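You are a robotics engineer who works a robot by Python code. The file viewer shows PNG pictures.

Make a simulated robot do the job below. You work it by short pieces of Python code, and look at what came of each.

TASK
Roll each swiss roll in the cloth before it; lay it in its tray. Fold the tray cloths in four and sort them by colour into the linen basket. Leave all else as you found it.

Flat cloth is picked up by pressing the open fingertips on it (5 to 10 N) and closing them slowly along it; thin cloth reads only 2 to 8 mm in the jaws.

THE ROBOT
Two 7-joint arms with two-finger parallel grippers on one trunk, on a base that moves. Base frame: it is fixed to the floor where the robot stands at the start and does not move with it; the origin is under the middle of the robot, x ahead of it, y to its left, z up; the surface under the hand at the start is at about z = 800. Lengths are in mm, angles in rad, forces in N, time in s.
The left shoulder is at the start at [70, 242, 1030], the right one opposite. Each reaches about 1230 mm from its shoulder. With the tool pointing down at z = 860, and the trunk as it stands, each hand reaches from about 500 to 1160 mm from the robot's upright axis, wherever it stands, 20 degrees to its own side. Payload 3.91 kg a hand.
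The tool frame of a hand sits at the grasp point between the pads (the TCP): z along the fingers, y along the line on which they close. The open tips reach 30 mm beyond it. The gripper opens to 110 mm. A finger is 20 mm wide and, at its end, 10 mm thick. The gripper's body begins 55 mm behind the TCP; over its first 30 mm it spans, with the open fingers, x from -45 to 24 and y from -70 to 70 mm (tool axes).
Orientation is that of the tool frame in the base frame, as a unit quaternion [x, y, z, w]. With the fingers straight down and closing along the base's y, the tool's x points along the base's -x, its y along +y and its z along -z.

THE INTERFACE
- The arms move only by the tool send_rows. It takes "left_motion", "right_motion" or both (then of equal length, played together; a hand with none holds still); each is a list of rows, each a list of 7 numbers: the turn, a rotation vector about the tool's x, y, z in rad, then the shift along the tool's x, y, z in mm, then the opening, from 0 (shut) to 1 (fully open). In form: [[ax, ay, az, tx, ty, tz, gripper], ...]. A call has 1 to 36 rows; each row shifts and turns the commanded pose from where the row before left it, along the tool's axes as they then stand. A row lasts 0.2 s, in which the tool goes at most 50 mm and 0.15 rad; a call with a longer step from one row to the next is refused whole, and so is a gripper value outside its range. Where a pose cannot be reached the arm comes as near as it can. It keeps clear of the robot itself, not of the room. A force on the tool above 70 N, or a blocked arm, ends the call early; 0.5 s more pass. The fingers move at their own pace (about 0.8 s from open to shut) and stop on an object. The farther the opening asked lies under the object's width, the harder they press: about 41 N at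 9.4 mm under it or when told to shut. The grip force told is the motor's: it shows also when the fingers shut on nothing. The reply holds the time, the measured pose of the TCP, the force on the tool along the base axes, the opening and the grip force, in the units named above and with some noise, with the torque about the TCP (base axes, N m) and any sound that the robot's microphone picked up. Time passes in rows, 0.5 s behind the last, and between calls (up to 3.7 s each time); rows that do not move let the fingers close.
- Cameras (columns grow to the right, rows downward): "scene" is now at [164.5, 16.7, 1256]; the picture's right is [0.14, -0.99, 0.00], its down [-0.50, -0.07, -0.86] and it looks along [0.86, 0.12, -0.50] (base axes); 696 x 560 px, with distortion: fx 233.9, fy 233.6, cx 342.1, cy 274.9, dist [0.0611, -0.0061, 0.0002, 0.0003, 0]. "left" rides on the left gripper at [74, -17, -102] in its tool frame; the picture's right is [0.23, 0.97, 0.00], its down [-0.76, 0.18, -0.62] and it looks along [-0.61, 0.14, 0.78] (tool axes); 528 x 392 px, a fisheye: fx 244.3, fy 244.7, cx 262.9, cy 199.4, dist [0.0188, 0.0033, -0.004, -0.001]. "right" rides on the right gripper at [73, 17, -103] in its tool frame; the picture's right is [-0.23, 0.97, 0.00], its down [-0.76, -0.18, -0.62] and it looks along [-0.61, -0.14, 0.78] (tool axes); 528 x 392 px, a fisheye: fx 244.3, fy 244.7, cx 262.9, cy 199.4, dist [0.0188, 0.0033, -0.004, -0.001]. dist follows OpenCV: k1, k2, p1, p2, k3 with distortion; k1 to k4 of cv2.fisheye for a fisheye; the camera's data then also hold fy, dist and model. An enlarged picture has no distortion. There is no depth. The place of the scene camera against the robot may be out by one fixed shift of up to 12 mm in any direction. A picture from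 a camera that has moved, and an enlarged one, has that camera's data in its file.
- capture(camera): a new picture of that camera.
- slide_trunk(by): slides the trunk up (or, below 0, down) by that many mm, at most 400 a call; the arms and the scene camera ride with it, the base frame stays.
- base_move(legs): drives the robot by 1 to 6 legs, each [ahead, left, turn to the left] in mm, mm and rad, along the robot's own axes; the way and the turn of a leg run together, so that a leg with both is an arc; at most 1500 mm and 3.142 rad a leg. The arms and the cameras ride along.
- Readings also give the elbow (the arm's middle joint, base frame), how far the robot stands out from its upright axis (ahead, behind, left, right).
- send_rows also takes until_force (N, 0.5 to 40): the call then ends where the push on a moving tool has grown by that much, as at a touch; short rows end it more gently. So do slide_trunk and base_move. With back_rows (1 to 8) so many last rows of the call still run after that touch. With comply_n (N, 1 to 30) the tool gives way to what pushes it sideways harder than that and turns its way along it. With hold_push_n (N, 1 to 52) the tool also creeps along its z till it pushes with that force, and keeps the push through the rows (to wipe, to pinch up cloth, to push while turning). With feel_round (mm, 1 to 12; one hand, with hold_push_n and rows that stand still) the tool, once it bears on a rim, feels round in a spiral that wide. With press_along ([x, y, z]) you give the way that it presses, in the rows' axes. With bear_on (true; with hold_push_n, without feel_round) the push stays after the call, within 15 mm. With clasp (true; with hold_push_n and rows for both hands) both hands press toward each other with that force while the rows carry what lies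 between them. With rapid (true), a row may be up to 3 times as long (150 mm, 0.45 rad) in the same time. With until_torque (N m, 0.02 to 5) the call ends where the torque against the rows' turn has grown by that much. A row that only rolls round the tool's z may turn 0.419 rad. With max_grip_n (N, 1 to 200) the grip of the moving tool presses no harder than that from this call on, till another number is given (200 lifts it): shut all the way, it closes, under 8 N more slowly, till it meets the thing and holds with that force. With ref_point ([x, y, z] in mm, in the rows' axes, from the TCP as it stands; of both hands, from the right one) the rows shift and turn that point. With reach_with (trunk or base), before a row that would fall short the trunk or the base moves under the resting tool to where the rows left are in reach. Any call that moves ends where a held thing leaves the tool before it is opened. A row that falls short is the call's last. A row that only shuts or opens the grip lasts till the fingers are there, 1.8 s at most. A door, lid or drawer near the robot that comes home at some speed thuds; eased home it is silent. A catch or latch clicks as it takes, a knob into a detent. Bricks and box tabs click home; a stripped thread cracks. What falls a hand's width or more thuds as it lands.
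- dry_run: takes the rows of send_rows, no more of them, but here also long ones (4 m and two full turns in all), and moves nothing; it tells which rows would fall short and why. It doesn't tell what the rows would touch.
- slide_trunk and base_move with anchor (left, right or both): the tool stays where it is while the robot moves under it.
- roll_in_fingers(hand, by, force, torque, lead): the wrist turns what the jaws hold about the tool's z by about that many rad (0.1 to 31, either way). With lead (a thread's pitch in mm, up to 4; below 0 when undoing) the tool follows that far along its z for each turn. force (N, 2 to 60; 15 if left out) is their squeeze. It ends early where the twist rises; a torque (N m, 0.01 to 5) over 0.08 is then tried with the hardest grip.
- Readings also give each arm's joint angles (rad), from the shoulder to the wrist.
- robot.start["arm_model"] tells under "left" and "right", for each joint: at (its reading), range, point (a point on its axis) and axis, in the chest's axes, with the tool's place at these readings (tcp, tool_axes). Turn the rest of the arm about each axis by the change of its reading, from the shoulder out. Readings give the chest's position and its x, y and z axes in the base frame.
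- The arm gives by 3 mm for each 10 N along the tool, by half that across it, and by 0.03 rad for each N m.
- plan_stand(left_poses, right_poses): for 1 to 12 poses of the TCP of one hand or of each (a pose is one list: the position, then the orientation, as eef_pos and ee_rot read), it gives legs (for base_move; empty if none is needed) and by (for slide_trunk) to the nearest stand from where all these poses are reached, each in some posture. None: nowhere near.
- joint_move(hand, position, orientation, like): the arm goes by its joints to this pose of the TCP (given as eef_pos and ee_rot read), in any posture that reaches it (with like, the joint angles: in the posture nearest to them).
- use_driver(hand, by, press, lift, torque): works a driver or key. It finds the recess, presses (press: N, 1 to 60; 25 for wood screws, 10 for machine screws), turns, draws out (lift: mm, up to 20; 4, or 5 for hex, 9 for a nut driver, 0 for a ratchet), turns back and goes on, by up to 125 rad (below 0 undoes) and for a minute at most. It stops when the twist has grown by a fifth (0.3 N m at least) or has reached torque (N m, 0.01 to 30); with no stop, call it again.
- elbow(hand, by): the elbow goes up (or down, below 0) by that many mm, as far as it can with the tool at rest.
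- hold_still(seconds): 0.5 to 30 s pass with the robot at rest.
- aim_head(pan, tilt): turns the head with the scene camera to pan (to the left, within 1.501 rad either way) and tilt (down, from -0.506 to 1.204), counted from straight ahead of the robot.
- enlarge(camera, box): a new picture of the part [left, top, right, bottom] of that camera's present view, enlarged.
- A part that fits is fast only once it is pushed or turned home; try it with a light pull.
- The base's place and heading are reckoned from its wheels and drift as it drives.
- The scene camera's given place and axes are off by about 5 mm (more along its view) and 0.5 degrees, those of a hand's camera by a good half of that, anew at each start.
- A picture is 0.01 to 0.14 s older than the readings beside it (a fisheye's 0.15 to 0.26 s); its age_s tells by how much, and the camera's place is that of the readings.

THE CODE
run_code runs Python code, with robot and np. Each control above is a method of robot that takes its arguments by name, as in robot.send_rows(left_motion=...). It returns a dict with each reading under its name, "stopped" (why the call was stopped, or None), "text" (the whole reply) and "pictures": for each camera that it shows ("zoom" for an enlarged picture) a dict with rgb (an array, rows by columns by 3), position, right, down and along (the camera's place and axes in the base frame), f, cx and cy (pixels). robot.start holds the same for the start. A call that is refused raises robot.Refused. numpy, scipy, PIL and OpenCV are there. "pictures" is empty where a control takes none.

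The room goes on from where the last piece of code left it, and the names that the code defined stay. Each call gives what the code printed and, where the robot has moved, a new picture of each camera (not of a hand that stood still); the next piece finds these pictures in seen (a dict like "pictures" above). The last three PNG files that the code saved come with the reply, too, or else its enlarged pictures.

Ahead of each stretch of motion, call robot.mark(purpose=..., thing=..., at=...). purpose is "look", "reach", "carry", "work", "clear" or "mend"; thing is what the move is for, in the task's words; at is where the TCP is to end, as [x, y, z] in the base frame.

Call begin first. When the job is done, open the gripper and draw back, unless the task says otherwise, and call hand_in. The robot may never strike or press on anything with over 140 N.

Request:
begin()

```text
The code runs in /workdir/runs/start0.
time_s: 0.0
left_eef_pos: [706.2, 442.3, 963.9]
left_ee_rot: [0.0, 1.0, 0.0, -0.001]
left_contact_force: [-0.3, -0.3, -0.5]
left_moment: [0.0, -0.03, 0.0]
left_width: 110.2
left_grip_force: 0.1
left_joint angles: [1.176, 1.093, -0.803, 1.894, 1.517, -2.011, 0.719]
left_elbow: [330.7, 708.7, 947.8]
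right_eef_pos: [631.7, -108.2, 1054.7]
right_ee_rot: [0.0, 1.0, -0.001, -0.001]
right_contact_force: [0.3, -0.4, -0.1]
right_moment: [0.02, 0.0, -0.01]
right_width: 110.0
right_grip_force: 0.0
right_joint angles: [1.587, 0.681, -1.131, 2.042, -1.353, 1.96, -1.737]
right_elbow: [508.2, -556.0, 1052.3]
trunk travel left (down, up): [-475.0, 465.0]
robot x, y, heading: [-0.1, -3.3, 0.004]
stands out: [772.0, 270.0, 809.0, 647.0]
chest position: [8.6, 2.1, 1029.3]
chest axes: [[1.0, 0.0, -0.0091], [0.0, 1.0, -0.0019], [0.0091, 0.0019, 1.0]]
head pan, tilt: [0.138, 0.518]
at 0 s; pictures: scene, right, left
```

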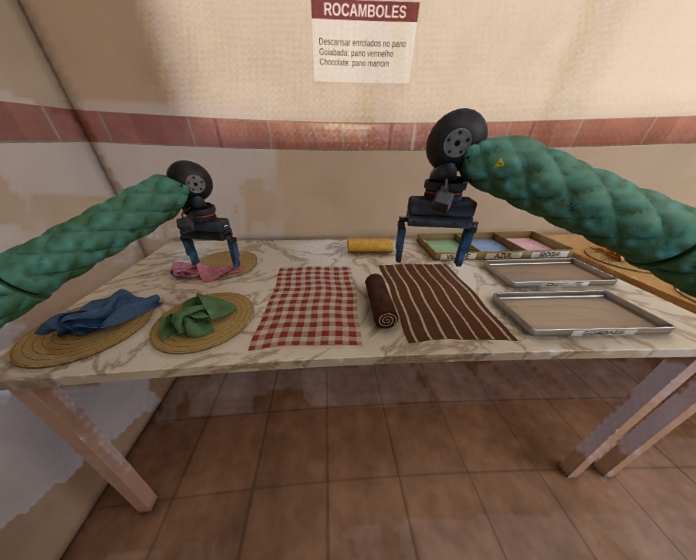

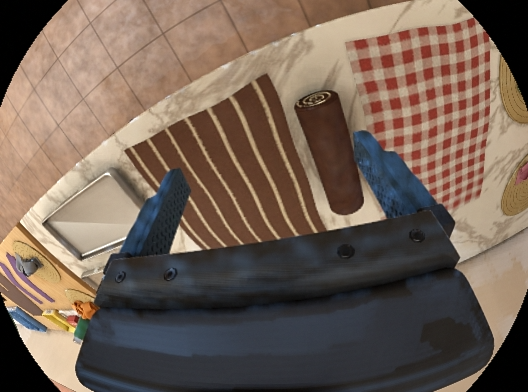

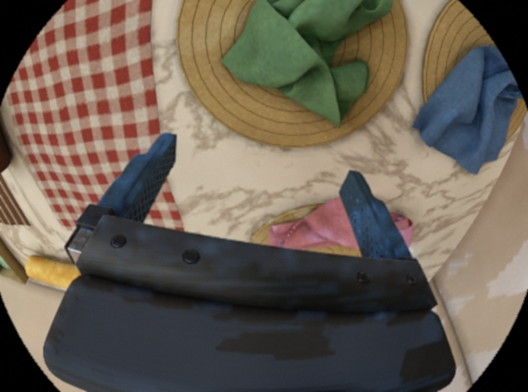

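```python
import cv2, json
from PIL import Image
print(robot.start.keys())
for k,v in robot.start['pictures'].items():
    print(k,{a:(b if a!='rgb' else b.shape) for a,b in v.items()})
print(robot.start['arm_model'])
z1=robot.enlarge(camera='scene',box=[400,210,696,360])
z2=robot.enlarge(camera='scene',box=[0,230,270,390])
z3=robot.enlarge(camera='scene',box=[230,220,520,370])
print({a:(b if a!='rgb' else b.shape) for a,b in z1['pictures']['zoom'].items()})
```

```text
dict_keys(['stopped', 'text', 'time_s', 'left_eef_pos', 'left_ee_rot', 'left_contact_force', 'left_moment', 'left_width', 'left_grip_force', 'left_joint angles', 'left_elbow', 'right_eef_pos', 'right_ee_rot', 'right_contact_force', 'right_moment', 'right_width', 'right_grip_force', 'right_joint angles', 'right_elbow', 'trunk travel left (down, up)', 'robot x, y, heading', 'stands out', 'chest position', 'chest axes', 'head pan, tilt', 'pictures', 'arm_model'])
scene {'position': array([ 164.5,   16.7, 1256. ]), 'right': array([ 1.383e-01, -9.904e-01,  6.000e-04]), 'down': array([-0.4985, -0.0701, -0.864 ]), 'along': array([ 0.8558,  0.1192, -0.5035]), 'f': 233.9, 'cx': 342.1, 'cy': 274.9, 'fy': 233.6, 'dist': array([ 0.0611, -0.0061,  0.0002,  0.0003,  0.    ]), 'model': 'radial', 'age_s': 0.044, 'rgb': (560, 696, 3)}
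right {'position': array([ 557.6,  -91.7, 1156.2]), 'right': array([ 0.228 ,  0.9737, -0.001 ]), 'down': array([ 0.7624, -0.1779,  0.6222]), 'along': array([ 0.6056, -0.1426, -0.7829]), 'f': 244.3, 'cx': 262.9, 'cy': 199.4, 'fy': 244.7, 'dist': array([ 0.0188,  0.0033, -0.004 , -0.001 ]), 'model': 'fisheye', 'age_s': 0.176, 'rgb': (392, 528, 3)}
left {'position': array([ 632.6,  425.2, 1067.5]), 'right': array([-2.279e-01,  9.737e-01,  3.000e-04]), 'down': array([0.7622, 0.1783, 0.6224]), 'along': array([ 0.606 ,  0.142 , -0.7827]), 'f': 244.3, 'cx': 262.9, 'cy': 199.4, 'fy': 244.7, 'dist': array([ 0.0188,  0.0033, -0.004 , -0.001 ]), 'model': 'fisheye', 'age_s': 0.209, 'rgb': (392, 528, 3)}
{'left': {'at': [1.17583, 1.09258, -0.8032, 1.89403, 1.51704, -2.01132, 0.71873], 'range': [[-1.15192, 2.96706], [-0.40143, 2.56563], [-2.56563, 2.56563], [0.03491, 2.51327], [-2.86234, 2.86234], [-2.00713, 2.00713], [-3.00197, 3.00197]], 'point': [[60.7, 153.9, 1.6], [60.7, 240.6, 1.7], [129.8, 384.7, -26.1], [322.9, 708.5, -76.1], [455.6, 640.6, -7.8], [684.3, 438.0, 140.2], [685.2, 438.2, 85.2]], 'axis': [[0.0, -1.0, -0.0019], [0.3764, -0.0017, 0.9265], [-0.4264, -0.8881, 0.1716], [0.3004, -0.3179, -0.8993], [-0.6737, 0.5968, -0.436], [-0.6582, -0.7528, -0.0134], [-0.0168, -0.0031, 0.9999]], 'slides': [False, False, False, False, False, False, False], 'tcp': [687.5, 438.6, -49.7], 'tool_axes': [[-0.9999, -0.0002, -0.0168], [-0.0003, 1.0, 0.0031], [0.0168, 0.0031, -0.9999]]}, 'right': {'at': [1.58598, 0.68138, -1.13132, 2.04169, -1.35315, 1.96035, -1.73625], 'range': [[-1.15192, 2.96706], [-0.40143, 2.56563], [-2.56563, 2.56563], [0.03491, 2.51327], [-2.86234, 2.86234], [-2.00713, 2.00713], [-3.00197, 3.00197]], 'point': [[60.7, -157.8, 1.0], [60.7, -244.4, 0.8], [186.6, -346.6, 3.7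], [501.3, -559.0, 26.7], [559.8, -422.5, 96.2], [609.5, -113.1, 226.7], [610.5, -113.0, 171.7]], 'axis': [[0.0, -1.0, -0.0019], [0.0242, 0.0019, -0.9997], [0.7764, -0.6299, 0.0176], [-0.2899, -0.3322, 0.8976], [0.1464, 0.9114, 0.3846], [-0.9861, 0.1654, -0.0166], [0.0172, 0.0024, -0.9998]], 'slides': [False, False, False, False, False, False, False], 'tcp': [612.8, -112.6, 36.7], 'tool_axes': [[-0.9999, 0.0007, -0.0172], [0.0006, 1.0, 0.0024], [0.0172, 0.0024, -0.9998]]}}
{'position': array([ 164.5,   16.7, 1256. ]), 'right': array([ 1.383e-01, -9.904e-01,  6.000e-04]), 'down': array([-0.4985, -0.0701, -0.864 ]), 'along': array([ 0.8558,  0.1192, -0.5035]), 'f': 612.4, 'cx': -149.9, 'cy': 255.0, 'age_s': 0.044, 'rgb': (562, 696, 3)}
at 0 s; pictures: 002_zoom.png, 003_zoom.png, 004_zoom.png
```

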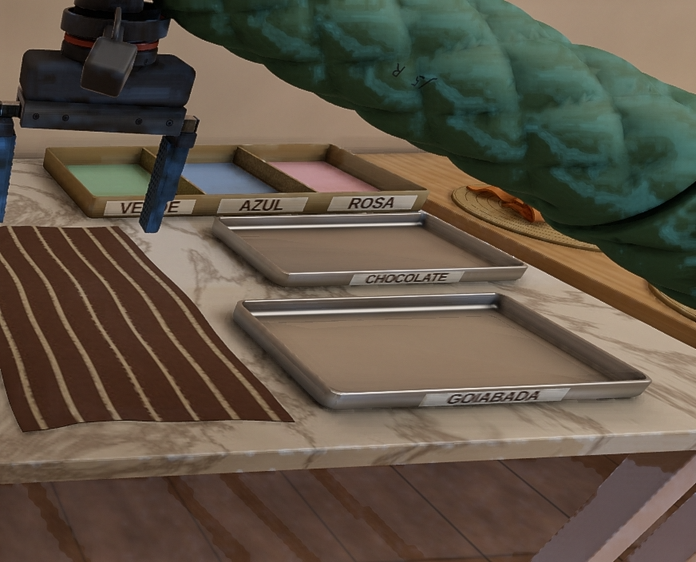

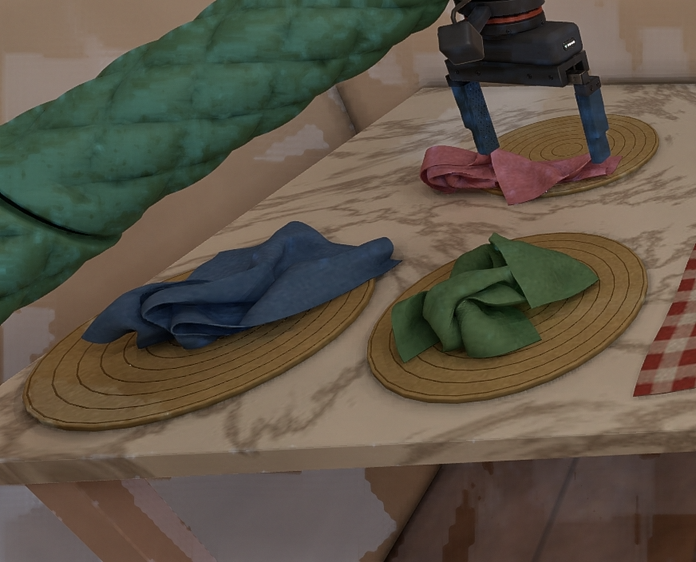

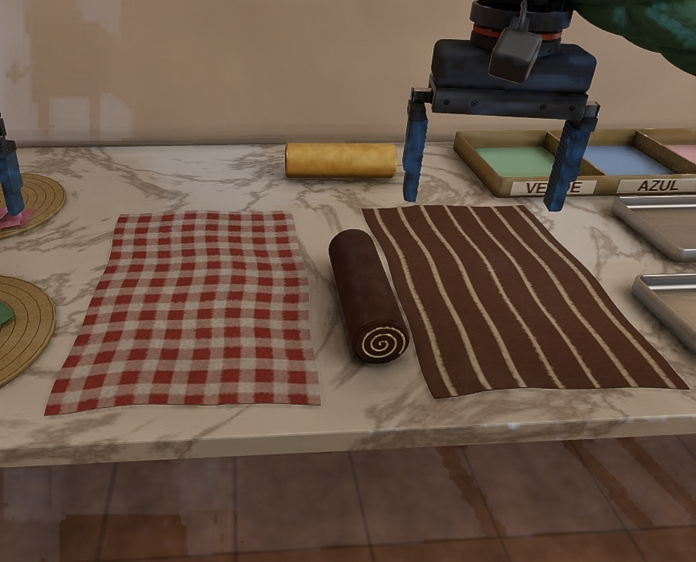

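```python
def ray(pic,u,v):
    u=np.atleast_1d(np.array(u,float));v=np.atleast_1d(np.array(v,float))
    fx=pic['f'];fy=pic.get('fy',fx)
    K=np.array([[fx,0,pic['cx']],[0,fy,pic['cy']],[0,0,1]])
    pts=np.stack([u,v],-1).reshape(-1,1,2)
    m=pic.get('model')
    if m=='fisheye':
        n=cv2.fisheye.undistortPoints(pts,K,np.array(pic['dist'],float)).reshape(-1,2)
    elif m=='radial':
        n=cv2.undistortPointsIter(pts,K,np.array(pic['dist'],float),None,None,(3,100,1e-9)).reshape(-1,2)
    else:
        n=np.stack([(u-pic['cx'])/fx,(v-pic['cy'])/fy],-1)
    d=n[:,:1]*np.array(pic['right'])+n[:,1:]*np.array(pic['down'])+np.array(pic['along'])
    return d/np.linalg.norm(d,axis=1,keepdims=True)
def hit(pic,u,v,z=800):
    d=ray(pic,u,v);p=np.array(pic['position'])
    t=(z-p[2])/d[:,2]
    r=p+d*t[:,None]
    return r[0] if len(r)==1 else r
def proj(pic,P):
    P=np.array(P,float).reshape(-1,3)-np.array(pic['position'])
    x=P@np.array(pic['right']);y=P@np.array(pic['down']);z=P@np.array(pic['along'])
    fx=pic['f'];fy=pic.get('fy',fx);m=pic.get('model')
    if m=='fisheye':
        r=np.hypot(x,y)+1e-9;th=np.arctan2(r,z);k=pic['dist']
        td=th*(1+k[0]*th**2+k[1]*th**4+k[2]*th**6+k[3]*th**8)
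        a=x/r*td;b=y/r*td
        bad=th>1.45
    else:
        bad=z<1e-3
        z=np.where(bad,1,z)
        a=x/z;b=y/z
        if m=='radial':
            k1,k2,p1,p2,k3=pic['dist'];r2=a*a+b*b
            bad=bad|(r2>4.5)
            f=1+k1*r2+k2*r2**2+k3*r2**3
            a,b=a*f+2*p1*a*b+p2*(r2+2*a*a), b*f+p1*(r2+2*b*b)+2*p2*a*b
    uv=np.stack([a*fx+pic['cx'],b*fy+pic['cy']],-1)
    uv[bad]=-1000
    return uv
def ortho(pic,xr,yr,z=800,s=1.0,grid=50,name=None,marks=None):
    # up = +x, left = +y ; s px per mm
    W=int((yr[1]-yr[0])*s);H=int((xr[1]-xr[0])*s)
    Y,X=np.meshgrid(yr[1]-np.arange(W)/s,xr[1]-np.arange(H)/s)
    uv=proj(pic,np.stack([X,Y,np.full_like(X,z)],-1)).reshape(H,W,2).astype(np.float32)
    im=cv2.remap(np.ascontiguousarray(pic['rgb']),uv[...,0],uv[...,1],cv2.INTER_CUBIC)
    if grid:
        ov=im.copy()
        for x in range(int(np.ceil(xr[0]/grid))*grid,int(xr[1])+1,grid):
            r=int(round((xr[1]-x)*s));cv2.line(ov,(0,r),(W,r),(255,255,255),1)
        for y in range(int(np.ceil(yr[0]/grid))*grid,int(yr[1])+1,grid):
            c=int(round((yr[1]-y)*s));cv2.line(ov,(c,0),(c,H),(255,255,255),1)
        im=cv2.addWeighted(ov,0.3,im,0.7,0)
        for x in range(int(np.ceil(xr[0]/grid))*grid,int(xr[1])+1,grid):
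            r=int(round((xr[1]-x)*s));cv2.putText(im,str(x),(2,r-2),0,0.4,(255,255,0),1,cv2.LINE_AA)
        for y in range(int(np.ceil(yr[0]/grid))*grid,int(yr[1])+1,grid):
            c=int(round((yr[1]-y)*s));cv2.putText(im,str(y),(c+2,12),0,0.4,(0,255,255),1,cv2.LINE_AA)
    if marks is not None:
        for m in marks:
            cv2.circle(im,(int(round((yr[1]-m[1])*s)),int(round((xr[1]-m[0])*s))),4,(255,0,255),1,cv2.LINE_AA)
    if name: Image.fromarray(im).save(name)
    return im
def tri(obs):
    A=np.zeros((3,3));b=np.zeros(3);L=[]
    for pic,u,v in obs:
        d=ray(pic,u,v)[0];p=np.array(pic['position']);M=np.eye(3)-np.outer(d,d);A+=M;b+=M@p;L.append((M,p))
    X=np.linalg.solve(A,b)
    return X,[round(float(np.linalg.norm(M@(X-p))),1) for M,p in L]
S0=robot.start['pictures']
ortho(S0['scene'],(400,1400),(-1000,1000),s=0.7,grid=100,name='o1.png')
z=robot.enlarge(camera='scene',box=[290,0,440,100])
Image.fromarray(z['pictures']['zoom']['rgb']).save('sign.png')
ortho(S0['right'],(400,1200),(-700,500),s=1,grid=100,name='o2.png')
```

```text
at 0 s; pictures: o1.png, sign.png, o2.png
```

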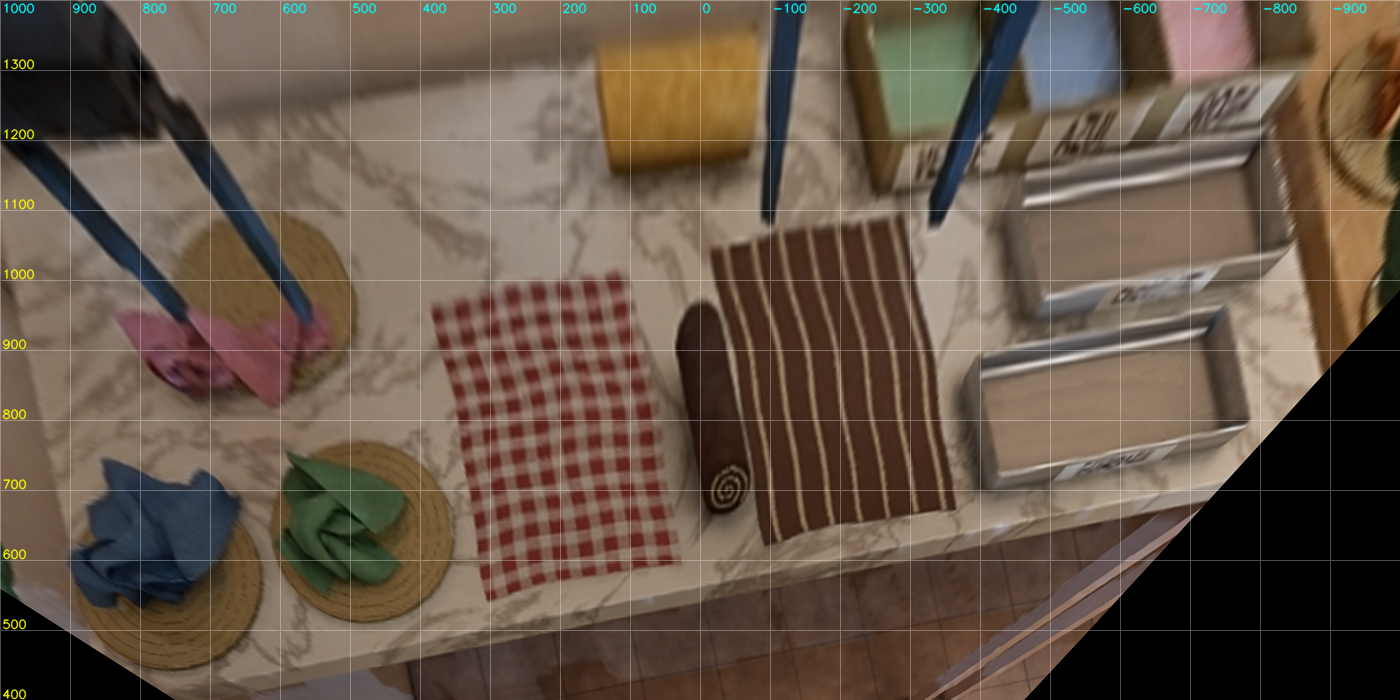

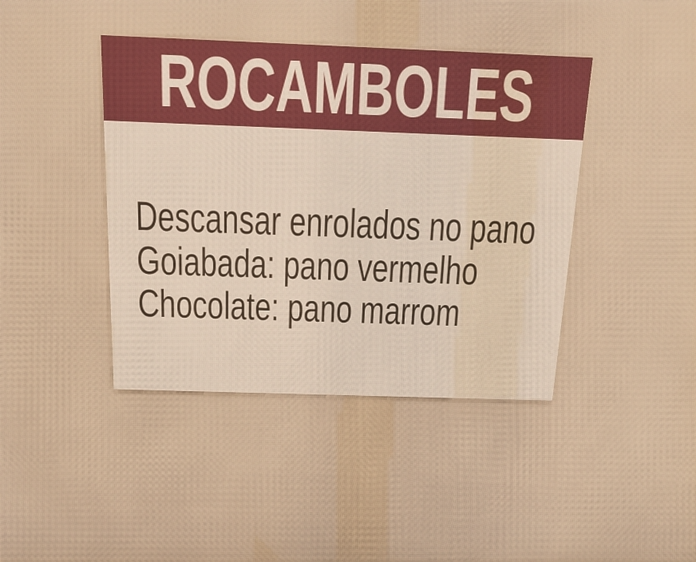

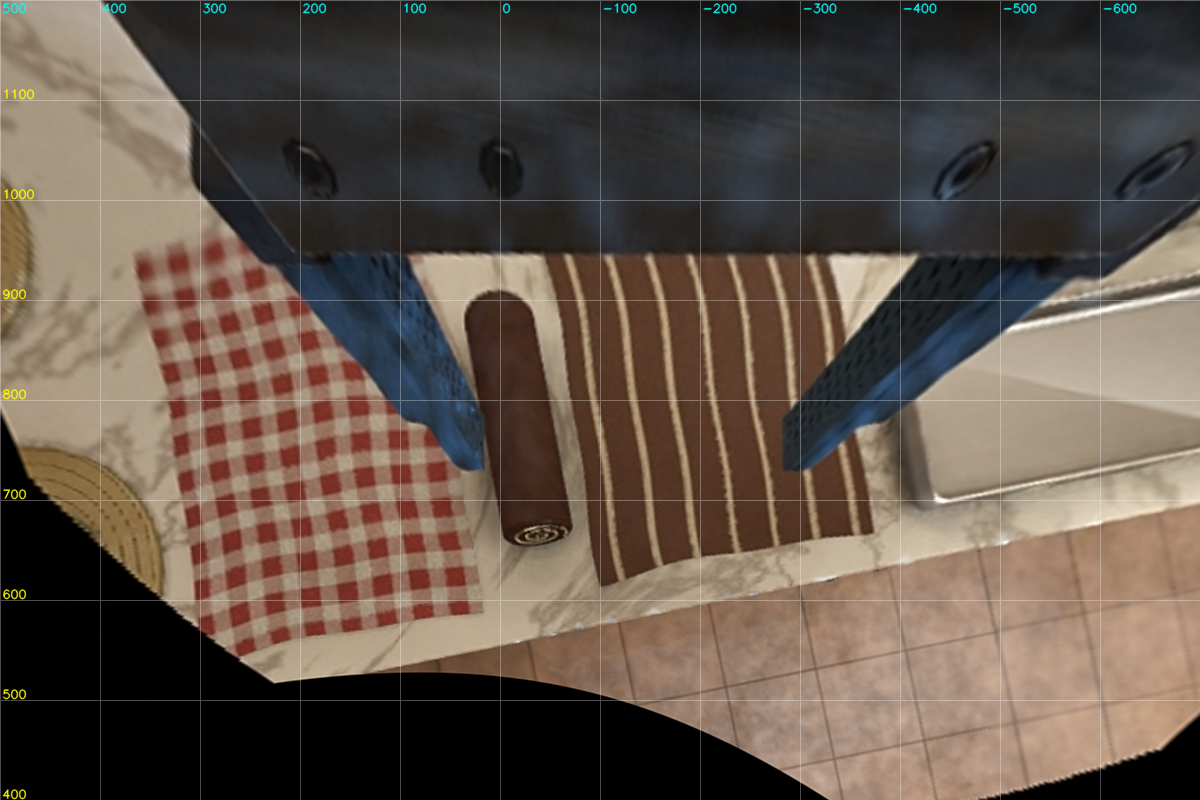

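```python
za=robot.enlarge(camera='scene',box=[335,260,425,350])['pictures']['zoom']
zb=robot.enlarge(camera='right',box=[240,30,420,220])['pictures']['zoom']
zc=robot.enlarge(camera='scene',box=[335,220,410,270])['pictures']['zoom']
```

```text
at 0 s; pictures: 006_zoom.png, 007_zoom.png, 008_zoom.png
```

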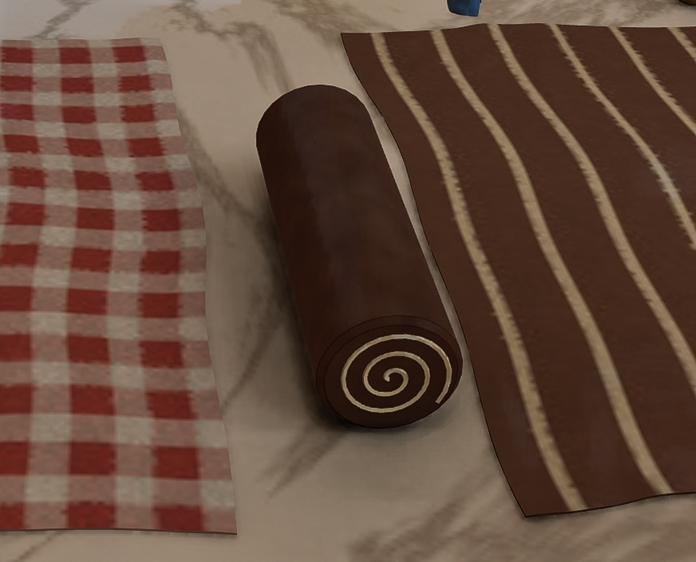

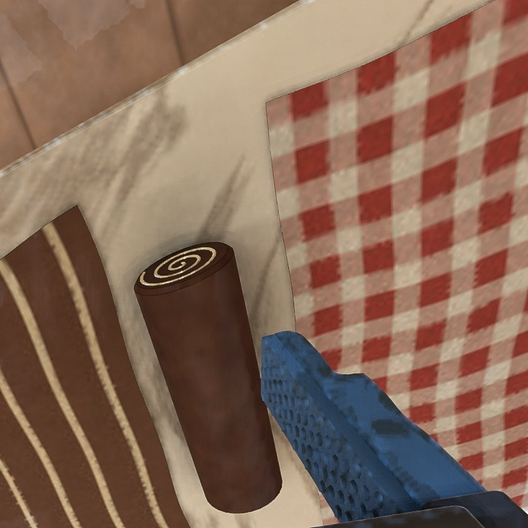

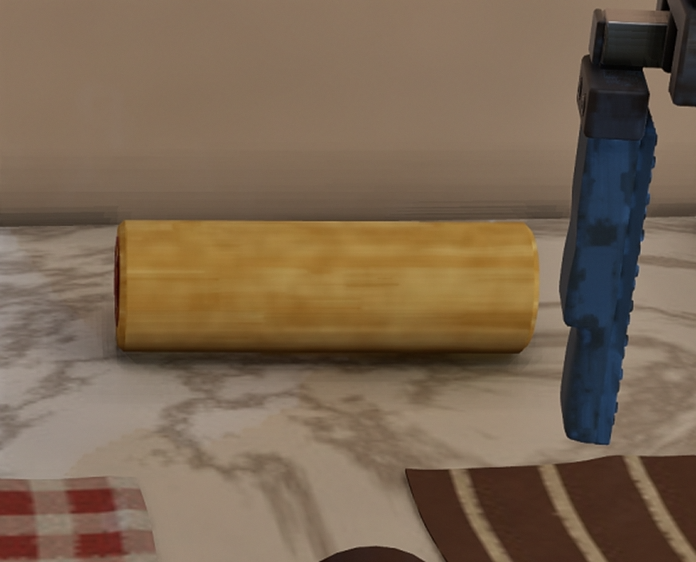

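```python
print(tri([(za,237,534),(zb,266,101)]), hit(za,237,534),hit(zb,266,101))
print(tri([(za,525,517),(zb,78,205)]), hit(za,525,517),hit(zb,78,205))
print(tri([(za,388,377),(zb,178,265)]))
print(hit(za,388,377,830),hit(zb,178,265,830))
sc=S0['scene']
a=hit(z3['pictures']['zoom'],[0,690],[445,411]);print(a,np.arctan2(*(a[1]-a[0])[:2]*[1,-1]))
print(hit(zc,[118,538],[286,286],830))
# corners
Z3=z3['pictures']['zoom']
print(hit(Z3,[45,321,291,118],[416,406,212,213]))
print(hit(Z3,[433,690,523,362],[398,389,205,209]))
```

```text
(array([588.61964286,  21.26981614, 802.58638524]), [4.1, 4.1]) [593.4621216   25.02051644 800.        ] [587.48802257  18.0041485  800.        ]
(array([614.85780834, -95.03191476, 803.29988296]), [3.8, 3.8]) [619.18542382 -92.17647154 800.        ] [614.41400935 -98.75818313 800.        ]
(array([657.84747432, -39.05758523, 832.33035508]), [5.4, 5.4])
[663.52030759 -34.47940505 830.        ] [656.65333024 -43.8942296  830.        ]
[[ 500.28201773  327.72760026  800.        ]
 [ 638.26790541 -351.01610555  800.        ]] 0.20056278277579198
[[1157.28801543  129.08920705  830.        ]
 [1186.27537828  -76.38571334  830.        ]]
[[ 540.08098718  301.87972717  800.        ]
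 [ 592.35084527   24.87275135  800.        ]
 [1010.90215606  102.47224835  800.        ]
 [ 967.12583616  388.10687296  800.        ]]
[[ 619.77305663  -91.28026129  800.        ]
 [ 671.23546975 -365.81256647  800.        ]
 [1091.58273232 -288.62284457  800.        ]
 [1038.31845688  -15.30117628  800.        ]]
at 0 s; pictures: none, as the robot has not moved
```

```python
from scipy.spatial.transform import Rotation as Rot, Slerp
from scipy.optimize import least_squares
from scipy.interpolate import PchipInterpolator
np.set_printoptions(precision=1,suppress=True,linewidth=160)
AM=robot.start['arm_model']
def fk(h,q):
    m=AM[h];R=np.eye(3);t=np.zeros(3);pts=[]
    for i in range(7):
        a=np.array(m['axis'][i]);a=a/np.linalg.norm(a);p=np.array(m['point'][i])
        pts.append(R@p+t)
        Ri=Rot.from_rotvec(a*(q[i]-m['at'][i])).as_matrix()
        t=R@(p-Ri@p)+t;R=R@Ri
    return R@np.array(m['tcp'])+t, R@np.array(m['tool_axes']).T, np.array(pts)
def ik(h,p,R,q0,w=0.5):
    m=AM[h];lo,hi=np.array(m['range']).T
    def f(q):
        pp,RR,_=fk(h,q)
        return np.r_[pp-p,200*Rot.from_matrix(RR@R.T).as_rotvec(),w*(q-q0)]
    r=least_squares(f,np.clip(q0,lo+.011,hi-.011),bounds=(lo+.01,hi-.01))
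    return r.x,np.linalg.norm(r.fun[:6])
R0=np.diag([-1.,1,-1])
def Rz(a): return Rot.from_rotvec([0,0,a]).as_matrix()
def Rv(a): return Rot.from_rotvec([0,a,0]).as_matrix()
def Ru(a): return Rot.from_rotvec([a,0,0]).as_matrix()
for up in (200,300,400):
  for psi in (np.pi/2,-np.pi/2):
    print('up',up,'psi',round(psi,2))
    for u in (480,850):
      for tl in (-0.7,0,0.7):
        q,e=ik('right',np.array([u,-170,840-1029-up]),Rv(tl)@Rz(psi)@R0,np.array(AM['right']['at']))
        print('  ',u,tl,np.array2string(q,precision=2),round(e,1),fk('right',q)[2][3]+[0,0,1029+up])
print(robot.dry_run(right_motion=[[0,0,-1.57,0,0,100,1]])['text'])
```

```text
up 200 psi 1.57
   480 -0.7 [ 1.77  0.59 -2.56  2.5  -2.85  1.36 -2.4 ] 6.9 [ 517.9 -528.6 1292.3]
   480 0 [ 1.96  0.59 -2.55  2.35 -1.88  0.82 -2.99] 0.0 [ 498.  -527.  1380.3]
   480 0.7 [ 0.73  0.74 -1.07  2.1  -1.42  2.   -2.99] 77.6 [ 357.5 -585.1  930.5]
   850 -0.7 [ 1.71  0.59 -2.26  1.78 -2.46  0.85 -2.99] 0.0 [ 523.  -523.8 1274.3]
   850 0 [ 1.91  0.38 -2.56  1.72 -1.88  0.62 -2.99] 91.9 [ 550.  -427.7 1374.1]
   850 0.7 [ 1.04  0.48 -1.08  1.3  -1.45  2.   -2.99] 181.6 [ 497.2 -465.4  996.6]
up 200 psi -1.57
   480 -0.7 [ 1.77  0.59 -2.56  2.5  -2.85  1.36  0.74] 7.0 [ 518.  -528.6 1292.2]
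   480 0 [ 0.87  0.91 -1.29  2.35 -2.07  1.65 -0.21] 0.0 [ 342.  -650.6 1007.1]
   480 0.7 [ 1.12  0.85 -1.55  2.06 -1.32  1.68 -0.34] 0.0 [ 409.9 -625.  1065.6]
   850 -0.7 [ 0.86  0.68 -1.1   1.78 -2.67  1.26 -0.56] 0.0 [ 410.3 -556.2  957.2]
   850 0 [ 1.15  0.6  -1.32  1.48 -1.9   1.55 -0.73] 0.0 [ 492.6 -519.8 1052.6]
   850 0.7 [ 1.24  0.4  -1.44  1.01 -1.42  1.99 -0.91] 0.0 [ 547.8 -421.  1070.7]
up 300 psi 1.57
   480 -0.7 [ 1.6   0.52 -2.56  2.36 -2.85  1.37 -2.38] 21.3 [ 539.8 -497.5 1316.9]
   480 0 [ 1.67  0.65 -2.44  2.24 -2.07  0.91 -2.99] 0.0 [ 504.8 -554.4 1349.6]
   480 0.7 [ 1.33  0.74 -1.99  2.1  -1.57  1.35 -2.99] 101.0 [ 467.7 -584.5 1218. ]
   850 -0.7 [ 1.5   0.59 -2.17  1.67 -2.61  0.84 -2.99] 0.0 [ 524.2 -520.7 1278.9]
   850 0 [ 1.76  0.36 -2.56  1.61 -1.95  0.57 -2.99] 83.9 [ 570.6 -414.9 1398.8]
   850 0.7 [ 1.11  0.51 -1.39  1.32 -1.57  1.73 -2.99] 201.2 [ 504.8 -475.3 1122. ]
up 300 psi -1.57
   480 -0.7 [ 1.6   0.52 -2.56  2.36 -2.85  1.37  0.76] 21.4 [ 539.8 -497.5 1316.8]
   480 0 [ 0.72  0.89 -1.32  2.24 -2.23  1.55 -0.28] 0.0 [ 314.  -641.2 1061.2]
   480 0.7 [ 0.98  0.81 -1.55  1.95 -1.46  1.64 -0.42] 0.0 [ 395.9 -608.8 1109.4]
   850 -0.7 [ 0.75  0.63 -1.1   1.67 -2.78  1.14 -0.56] 0.0 [ 387.8 -536.6 1011.4]
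   850 0 [ 1.06  0.56 -1.35  1.39 -1.97  1.44 -0.77] 0.0 [ 483.5 -501.7 1108.9]
   850 0.7 [ 1.15  0.33 -1.45  0.85 -1.5   1.91 -1.02] 0.0 [ 542.4 -384.9 1125. ]
up 400 psi 1.57
   480 -0.7 [ 1.45  0.46 -2.56  2.19 -2.85  1.34 -2.36] 35.7 [ 547.3 -466.4 1341.8]
   480 0 [ 1.47  0.64 -2.4   2.1  -2.19  0.89 -2.99] 0.0 [ 506.  -545.4 1360. ]
   480 0.7 [ 1.58  0.45 -2.56  2.03 -1.68  0.74 -2.99] 99.7 [ 556.7 -461.9 1409.1]
   850 -0.7 [ 1.31  0.56 -2.08  1.52 -2.73  0.8  -2.99] 0.0 [ 515.7 -504.5 1291.5]
   850 0 [ 1.6   0.32 -2.56  1.48 -2.01  0.52 -2.99] 79.1 [ 580.7 -397.  1419.6]
   850 0.7 [ 1.62  0.3  -2.56  1.49 -1.66  0.6  -2.99] 201.7 [ 584.2 -384.7 1428.2]
up 400 psi -1.57
   480 -0.7 [ 1.45  0.46 -2.56  2.19 -2.85  1.34  0.78] 35.7 [ 547.2 -466.4 1341.6]
   480 0 [ 0.61  0.85 -1.34  2.1  -2.36  1.44 -0.34] 0.0 [ 290.9 -624.7 1119.8]
   480 0.7 [ 0.86  0.75 -1.55  1.8  -1.57  1.59 -0.52] 0.0 [ 382.9 -585.3 1158.2]
   850 -0.7 [ 0.73  0.6  -1.2   1.52 -2.85  0.99 -0.48] 0.0 [ 384.8 -518.6 1092.9]
   850 0 [ 0.99  0.5  -1.38  1.25 -2.02  1.32 -0.82] 0.0 [ 476.6 -473.4 1168.3]
   850 0.7 [ 1.08  0.21 -1.46  0.59 -1.58  1.83 -1.18] 0.0 [ 537.6 -319.3 1183.4]
right hand would fall short: row 1 (row 1: joint 6, 7 at its end (1 is at the shoulder); short by 20.0 mm and 0.314 rad; another posture of the arm reaches the last pose; with reach_with the robot looks for a place from which the rows are in reach)
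at 0 s; pictures: scene
```

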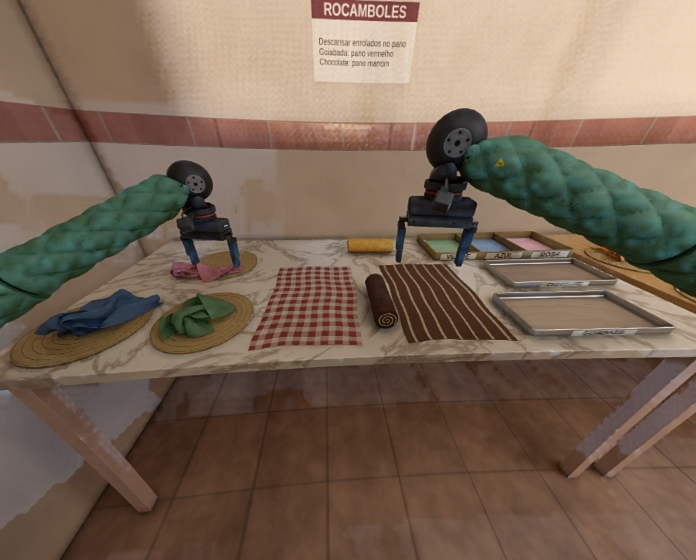

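```python
PHI=0.195
def T2B(p): return Rz(PHI)@np.array(p,float)
def B2T(p): return (np.array(p,float)@Rz(PHI))
robot.mark(purpose='reach',thing='chocolate swiss roll',at=[760,-20,845])
st=robot.slide_trunk(by=250)
# arc leg: way is along the robot's own (turning) axes
st=robot.base_move(legs=[[102,-138,0.191]])
print(st['text'])
st=robot.aim_head(pan=0.0,tilt=0.80)
print(st['text'])
```

```text
time_s: 6.0
left_eef_pos: [726.5, 438.4, 1215.2]
left_ee_rot: [-0.095, 0.996, 0.001, -0.002]
left_contact_force: [0.9, 0.0, -0.3]
left_moment: [0.02, 0.0, -0.02]
left_width: 110.2
left_grip_force: 0.1
left_joint angles: [1.18, 1.096, -0.806, 1.899, 1.524, -2.011, 0.723]
left_elbow: [309.3, 634.1, 1198.8]
right_eef_pos: [759.1, -117.9, 1303.0]
right_ee_rot: [-0.093, 0.996, 0.0, -0.001]
right_contact_force: [-0.4, -0.1, -0.3]
right_moment: [-0.01, 0.03, 0.03]
right_width: 110.0
right_grip_force: 0.1
right_joint angles: [1.588, 0.682, -1.131, 2.046, -1.347, 1.962, -1.731]
right_elbow: [723.5, -579.5, 1301.4]
trunk travel left (down, up): [-724.0, 216.0]
robot x, y, heading: [116.4, -125.6, 0.189]
stands out: [773.0, 270.0, 810.0, 648.0]
chest position: [127.3, -124.2, 1278.8]
chest axes: [[0.9823, 0.1868, -0.0097], [-0.1868, 0.9824, -0.0012], [0.0093, 0.003, 1.0]]
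head pan, tilt: [0.138, 0.518]
time_s: 7.2
left_eef_pos: [727.9, 438.5, 1213.9]
left_ee_rot: [-0.095, 0.996, 0.0, -0.001]
left_contact_force: [0.4, -0.6, 0.8]
left_moment: [-0.02, 0.01, 0.02]
left_width: 110.2
left_grip_force: 0.2
left_joint angles: [1.18, 1.096, -0.806, 1.897, 1.524, -2.011, 0.723]
left_elbow: [309.3, 634.1, 1198.8]
right_eef_pos: [758.6, -117.4, 1303.3]
right_ee_rot: [-0.093, 0.996, 0.0, -0.001]
right_contact_force: [-0.2, 0.3, 0.6]
right_moment: [-0.02, -0.02, -0.02]
right_width: 110.0
right_grip_force: 0.0
right_joint angles: [1.588, 0.682, -1.131, 2.044, -1.349, 1.962, -1.735]
right_elbow: [722.3, -580.4, 1302.8]
trunk travel left (down, up): [-724.0, 216.0]
robot x, y, heading: [116.2, -125.5, 0.189]
stands out: [773.0, 270.0, 811.0, 647.0]
chest position: [127.1, -122.7, 1276.8]
chest axes: [[0.9823, 0.187, -0.0092], [-0.187, 0.9824, -0.0019], [0.0086, 0.0036, 1.0]]
head pan, tilt: [0.0, 0.798]
at 7 s; pictures: scene, right, left
```

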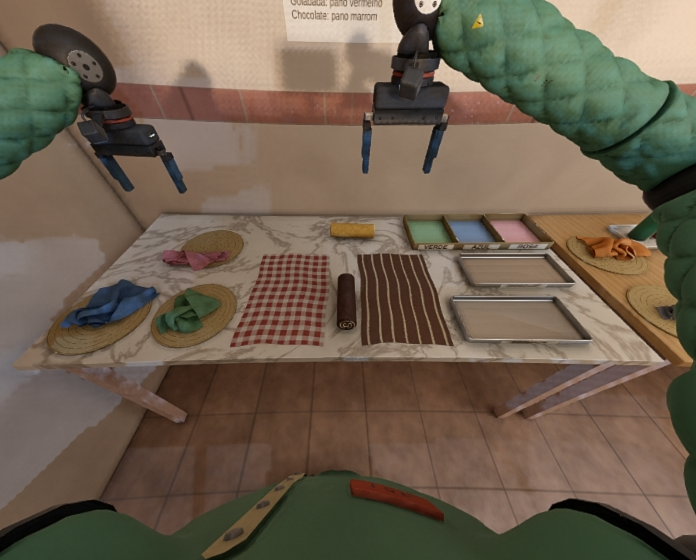

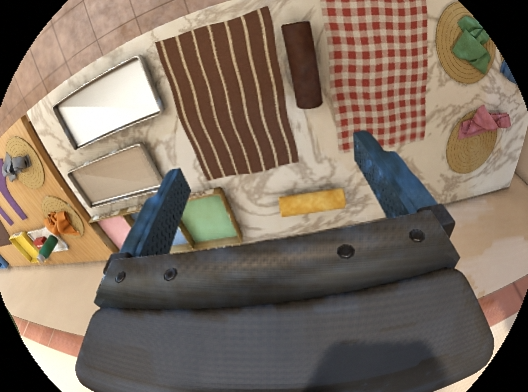

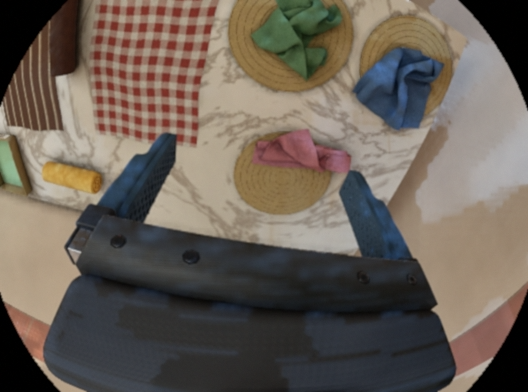

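```python
def tp(pic):
    q=dict(pic)
    for k in ('position','right','down','along'): q[k]=B2T(pic[k])
    return q
def zoom(cam,box): return tp(robot.enlarge(camera=cam,box=[int(b) for b in box])['pictures']['zoom'])
def zoom_at(cam,ur,vr,z=800,pic=None):
    pic=tp(pic if pic is not None else robot.capture(camera=cam)['pictures'][cam])
    uv=proj(pic,[[a,b,z] for a in ur for b in vr]);H,W=pic['rgb'].shape[:2]
    box=[max(0,uv[:,0].min()),max(0,uv[:,1].min()),min(W,uv[:,0].max()),min(H,uv[:,1].max())]
    return zoom(cam,box)
def top(cam,ur,vr,z=800,s=1.5,name='t.png',grid=50,marks=None):
    zp=zoom_at(cam,ur,vr,z)
    ortho(zp,ur,vr,z,s,grid,name,marks);return zp
S1={k:tp(v) for k,v in seen.items()}
ortho(S1['scene'],(500,1400),(-1500,900),s=0.6,grid=100,name='o1.png')
zz=zoom('right',[0,110,110,290]);Image.fromarray(zz['rgb']).resize((900,900)).save('side.png')
zt=top('scene',(520,1280),(-560,260),s=1.3,name='o2.png')
```

```text
at 7 s; pictures: o1.png, side.png, o2.png
```

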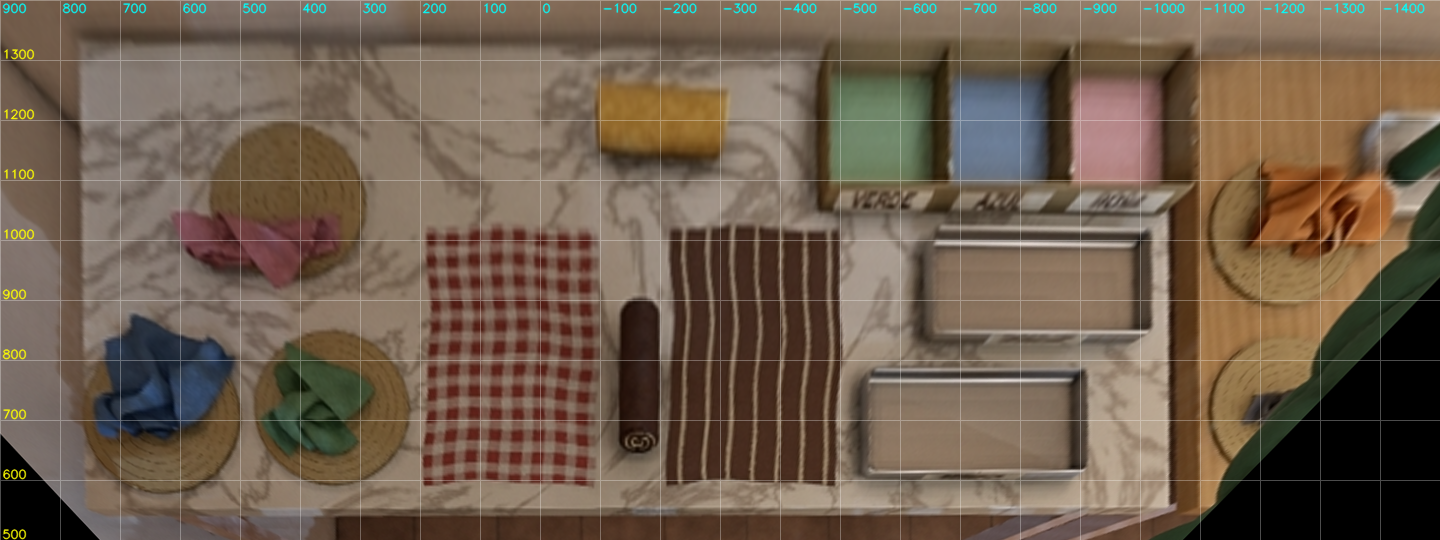

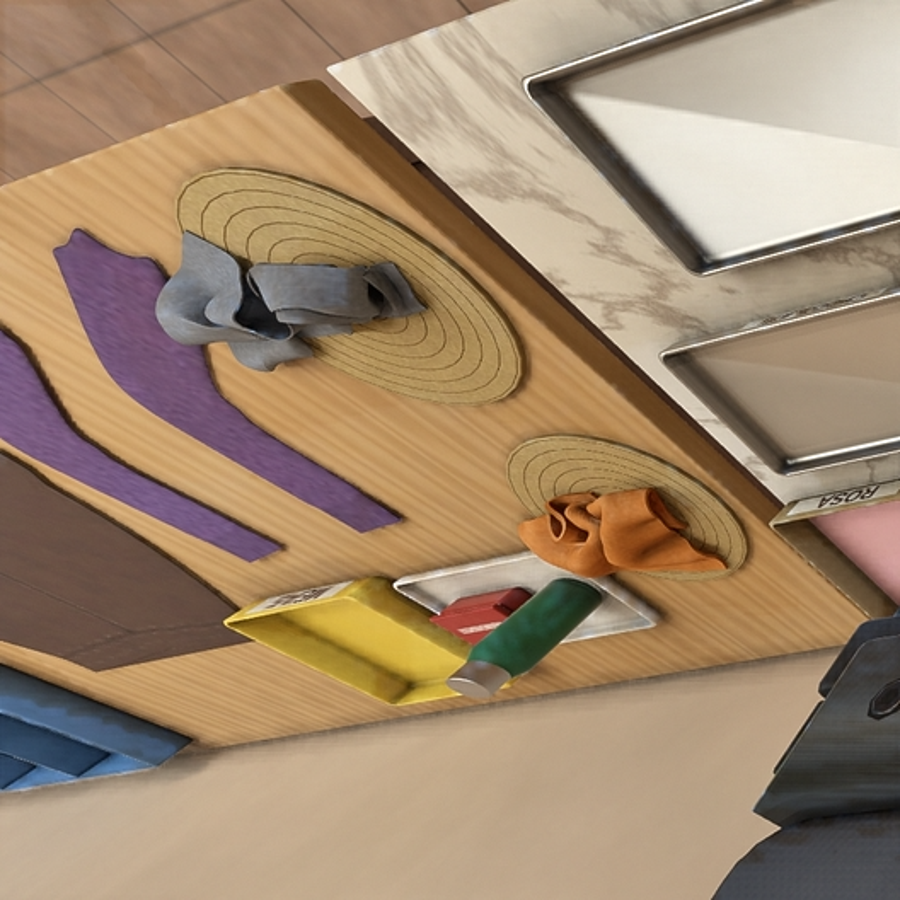

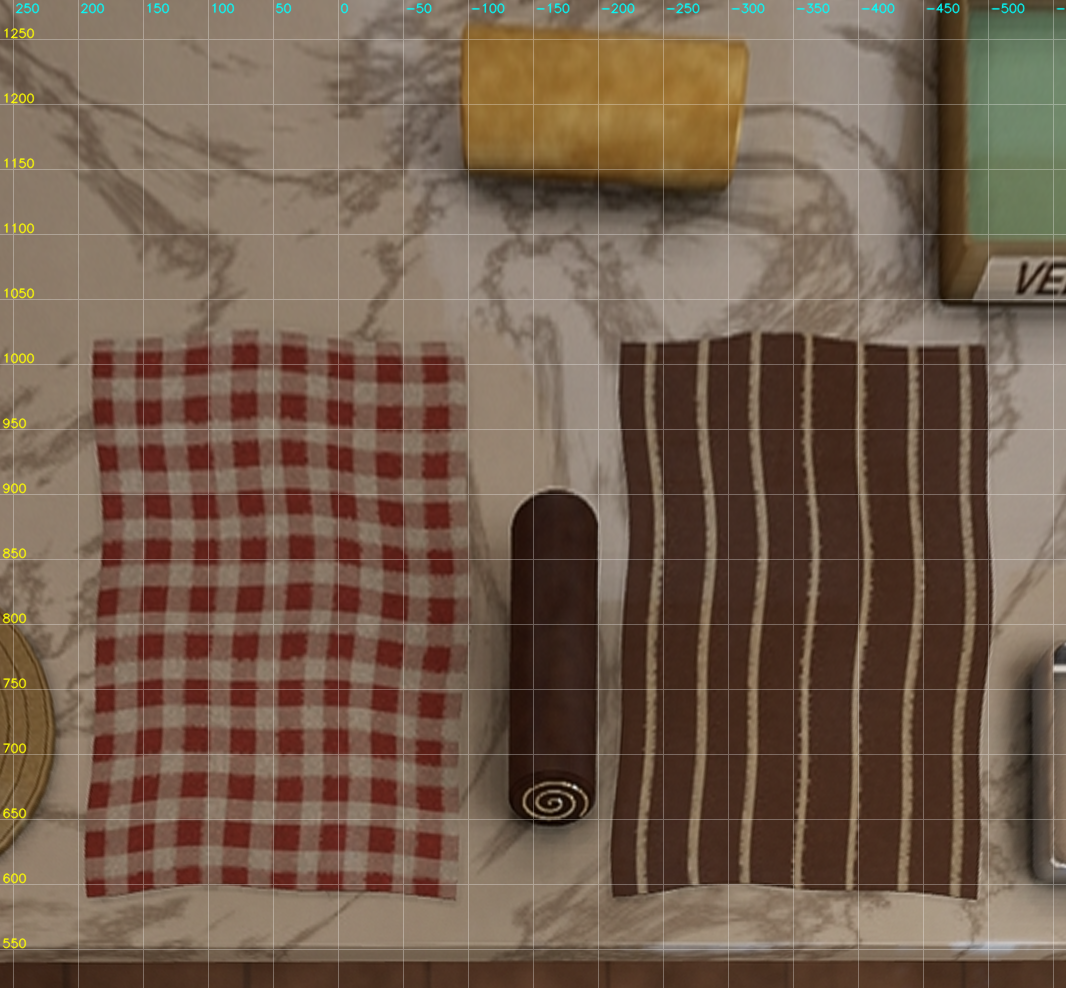

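```python
zz=zoom('right',[5,220,65,270]);Image.fromarray(zz['rgb'][::-1,::-1]).resize((800,800)).save('side.png')
zr=top('scene',(600,900),(-260,-60),z=832,s=3,name='o1.png',grid=20)
zr2=top('right',(600,900),(-260,-60),z=832,s=3,name='o2.png',grid=20)
a=np.hstack([np.array(Image.open('o1.png')),np.array(Image.open('o2.png'))]);Image.fromarray(a).save('o1.png')
import os;os.remove('o2.png')
print(zr['position'],zr2['position'])
```

```text
[ 244.8 -146.2 1477.1] [ 648.9 -243.  1406.6]
at 7 s; pictures: side.png, o1.png
```

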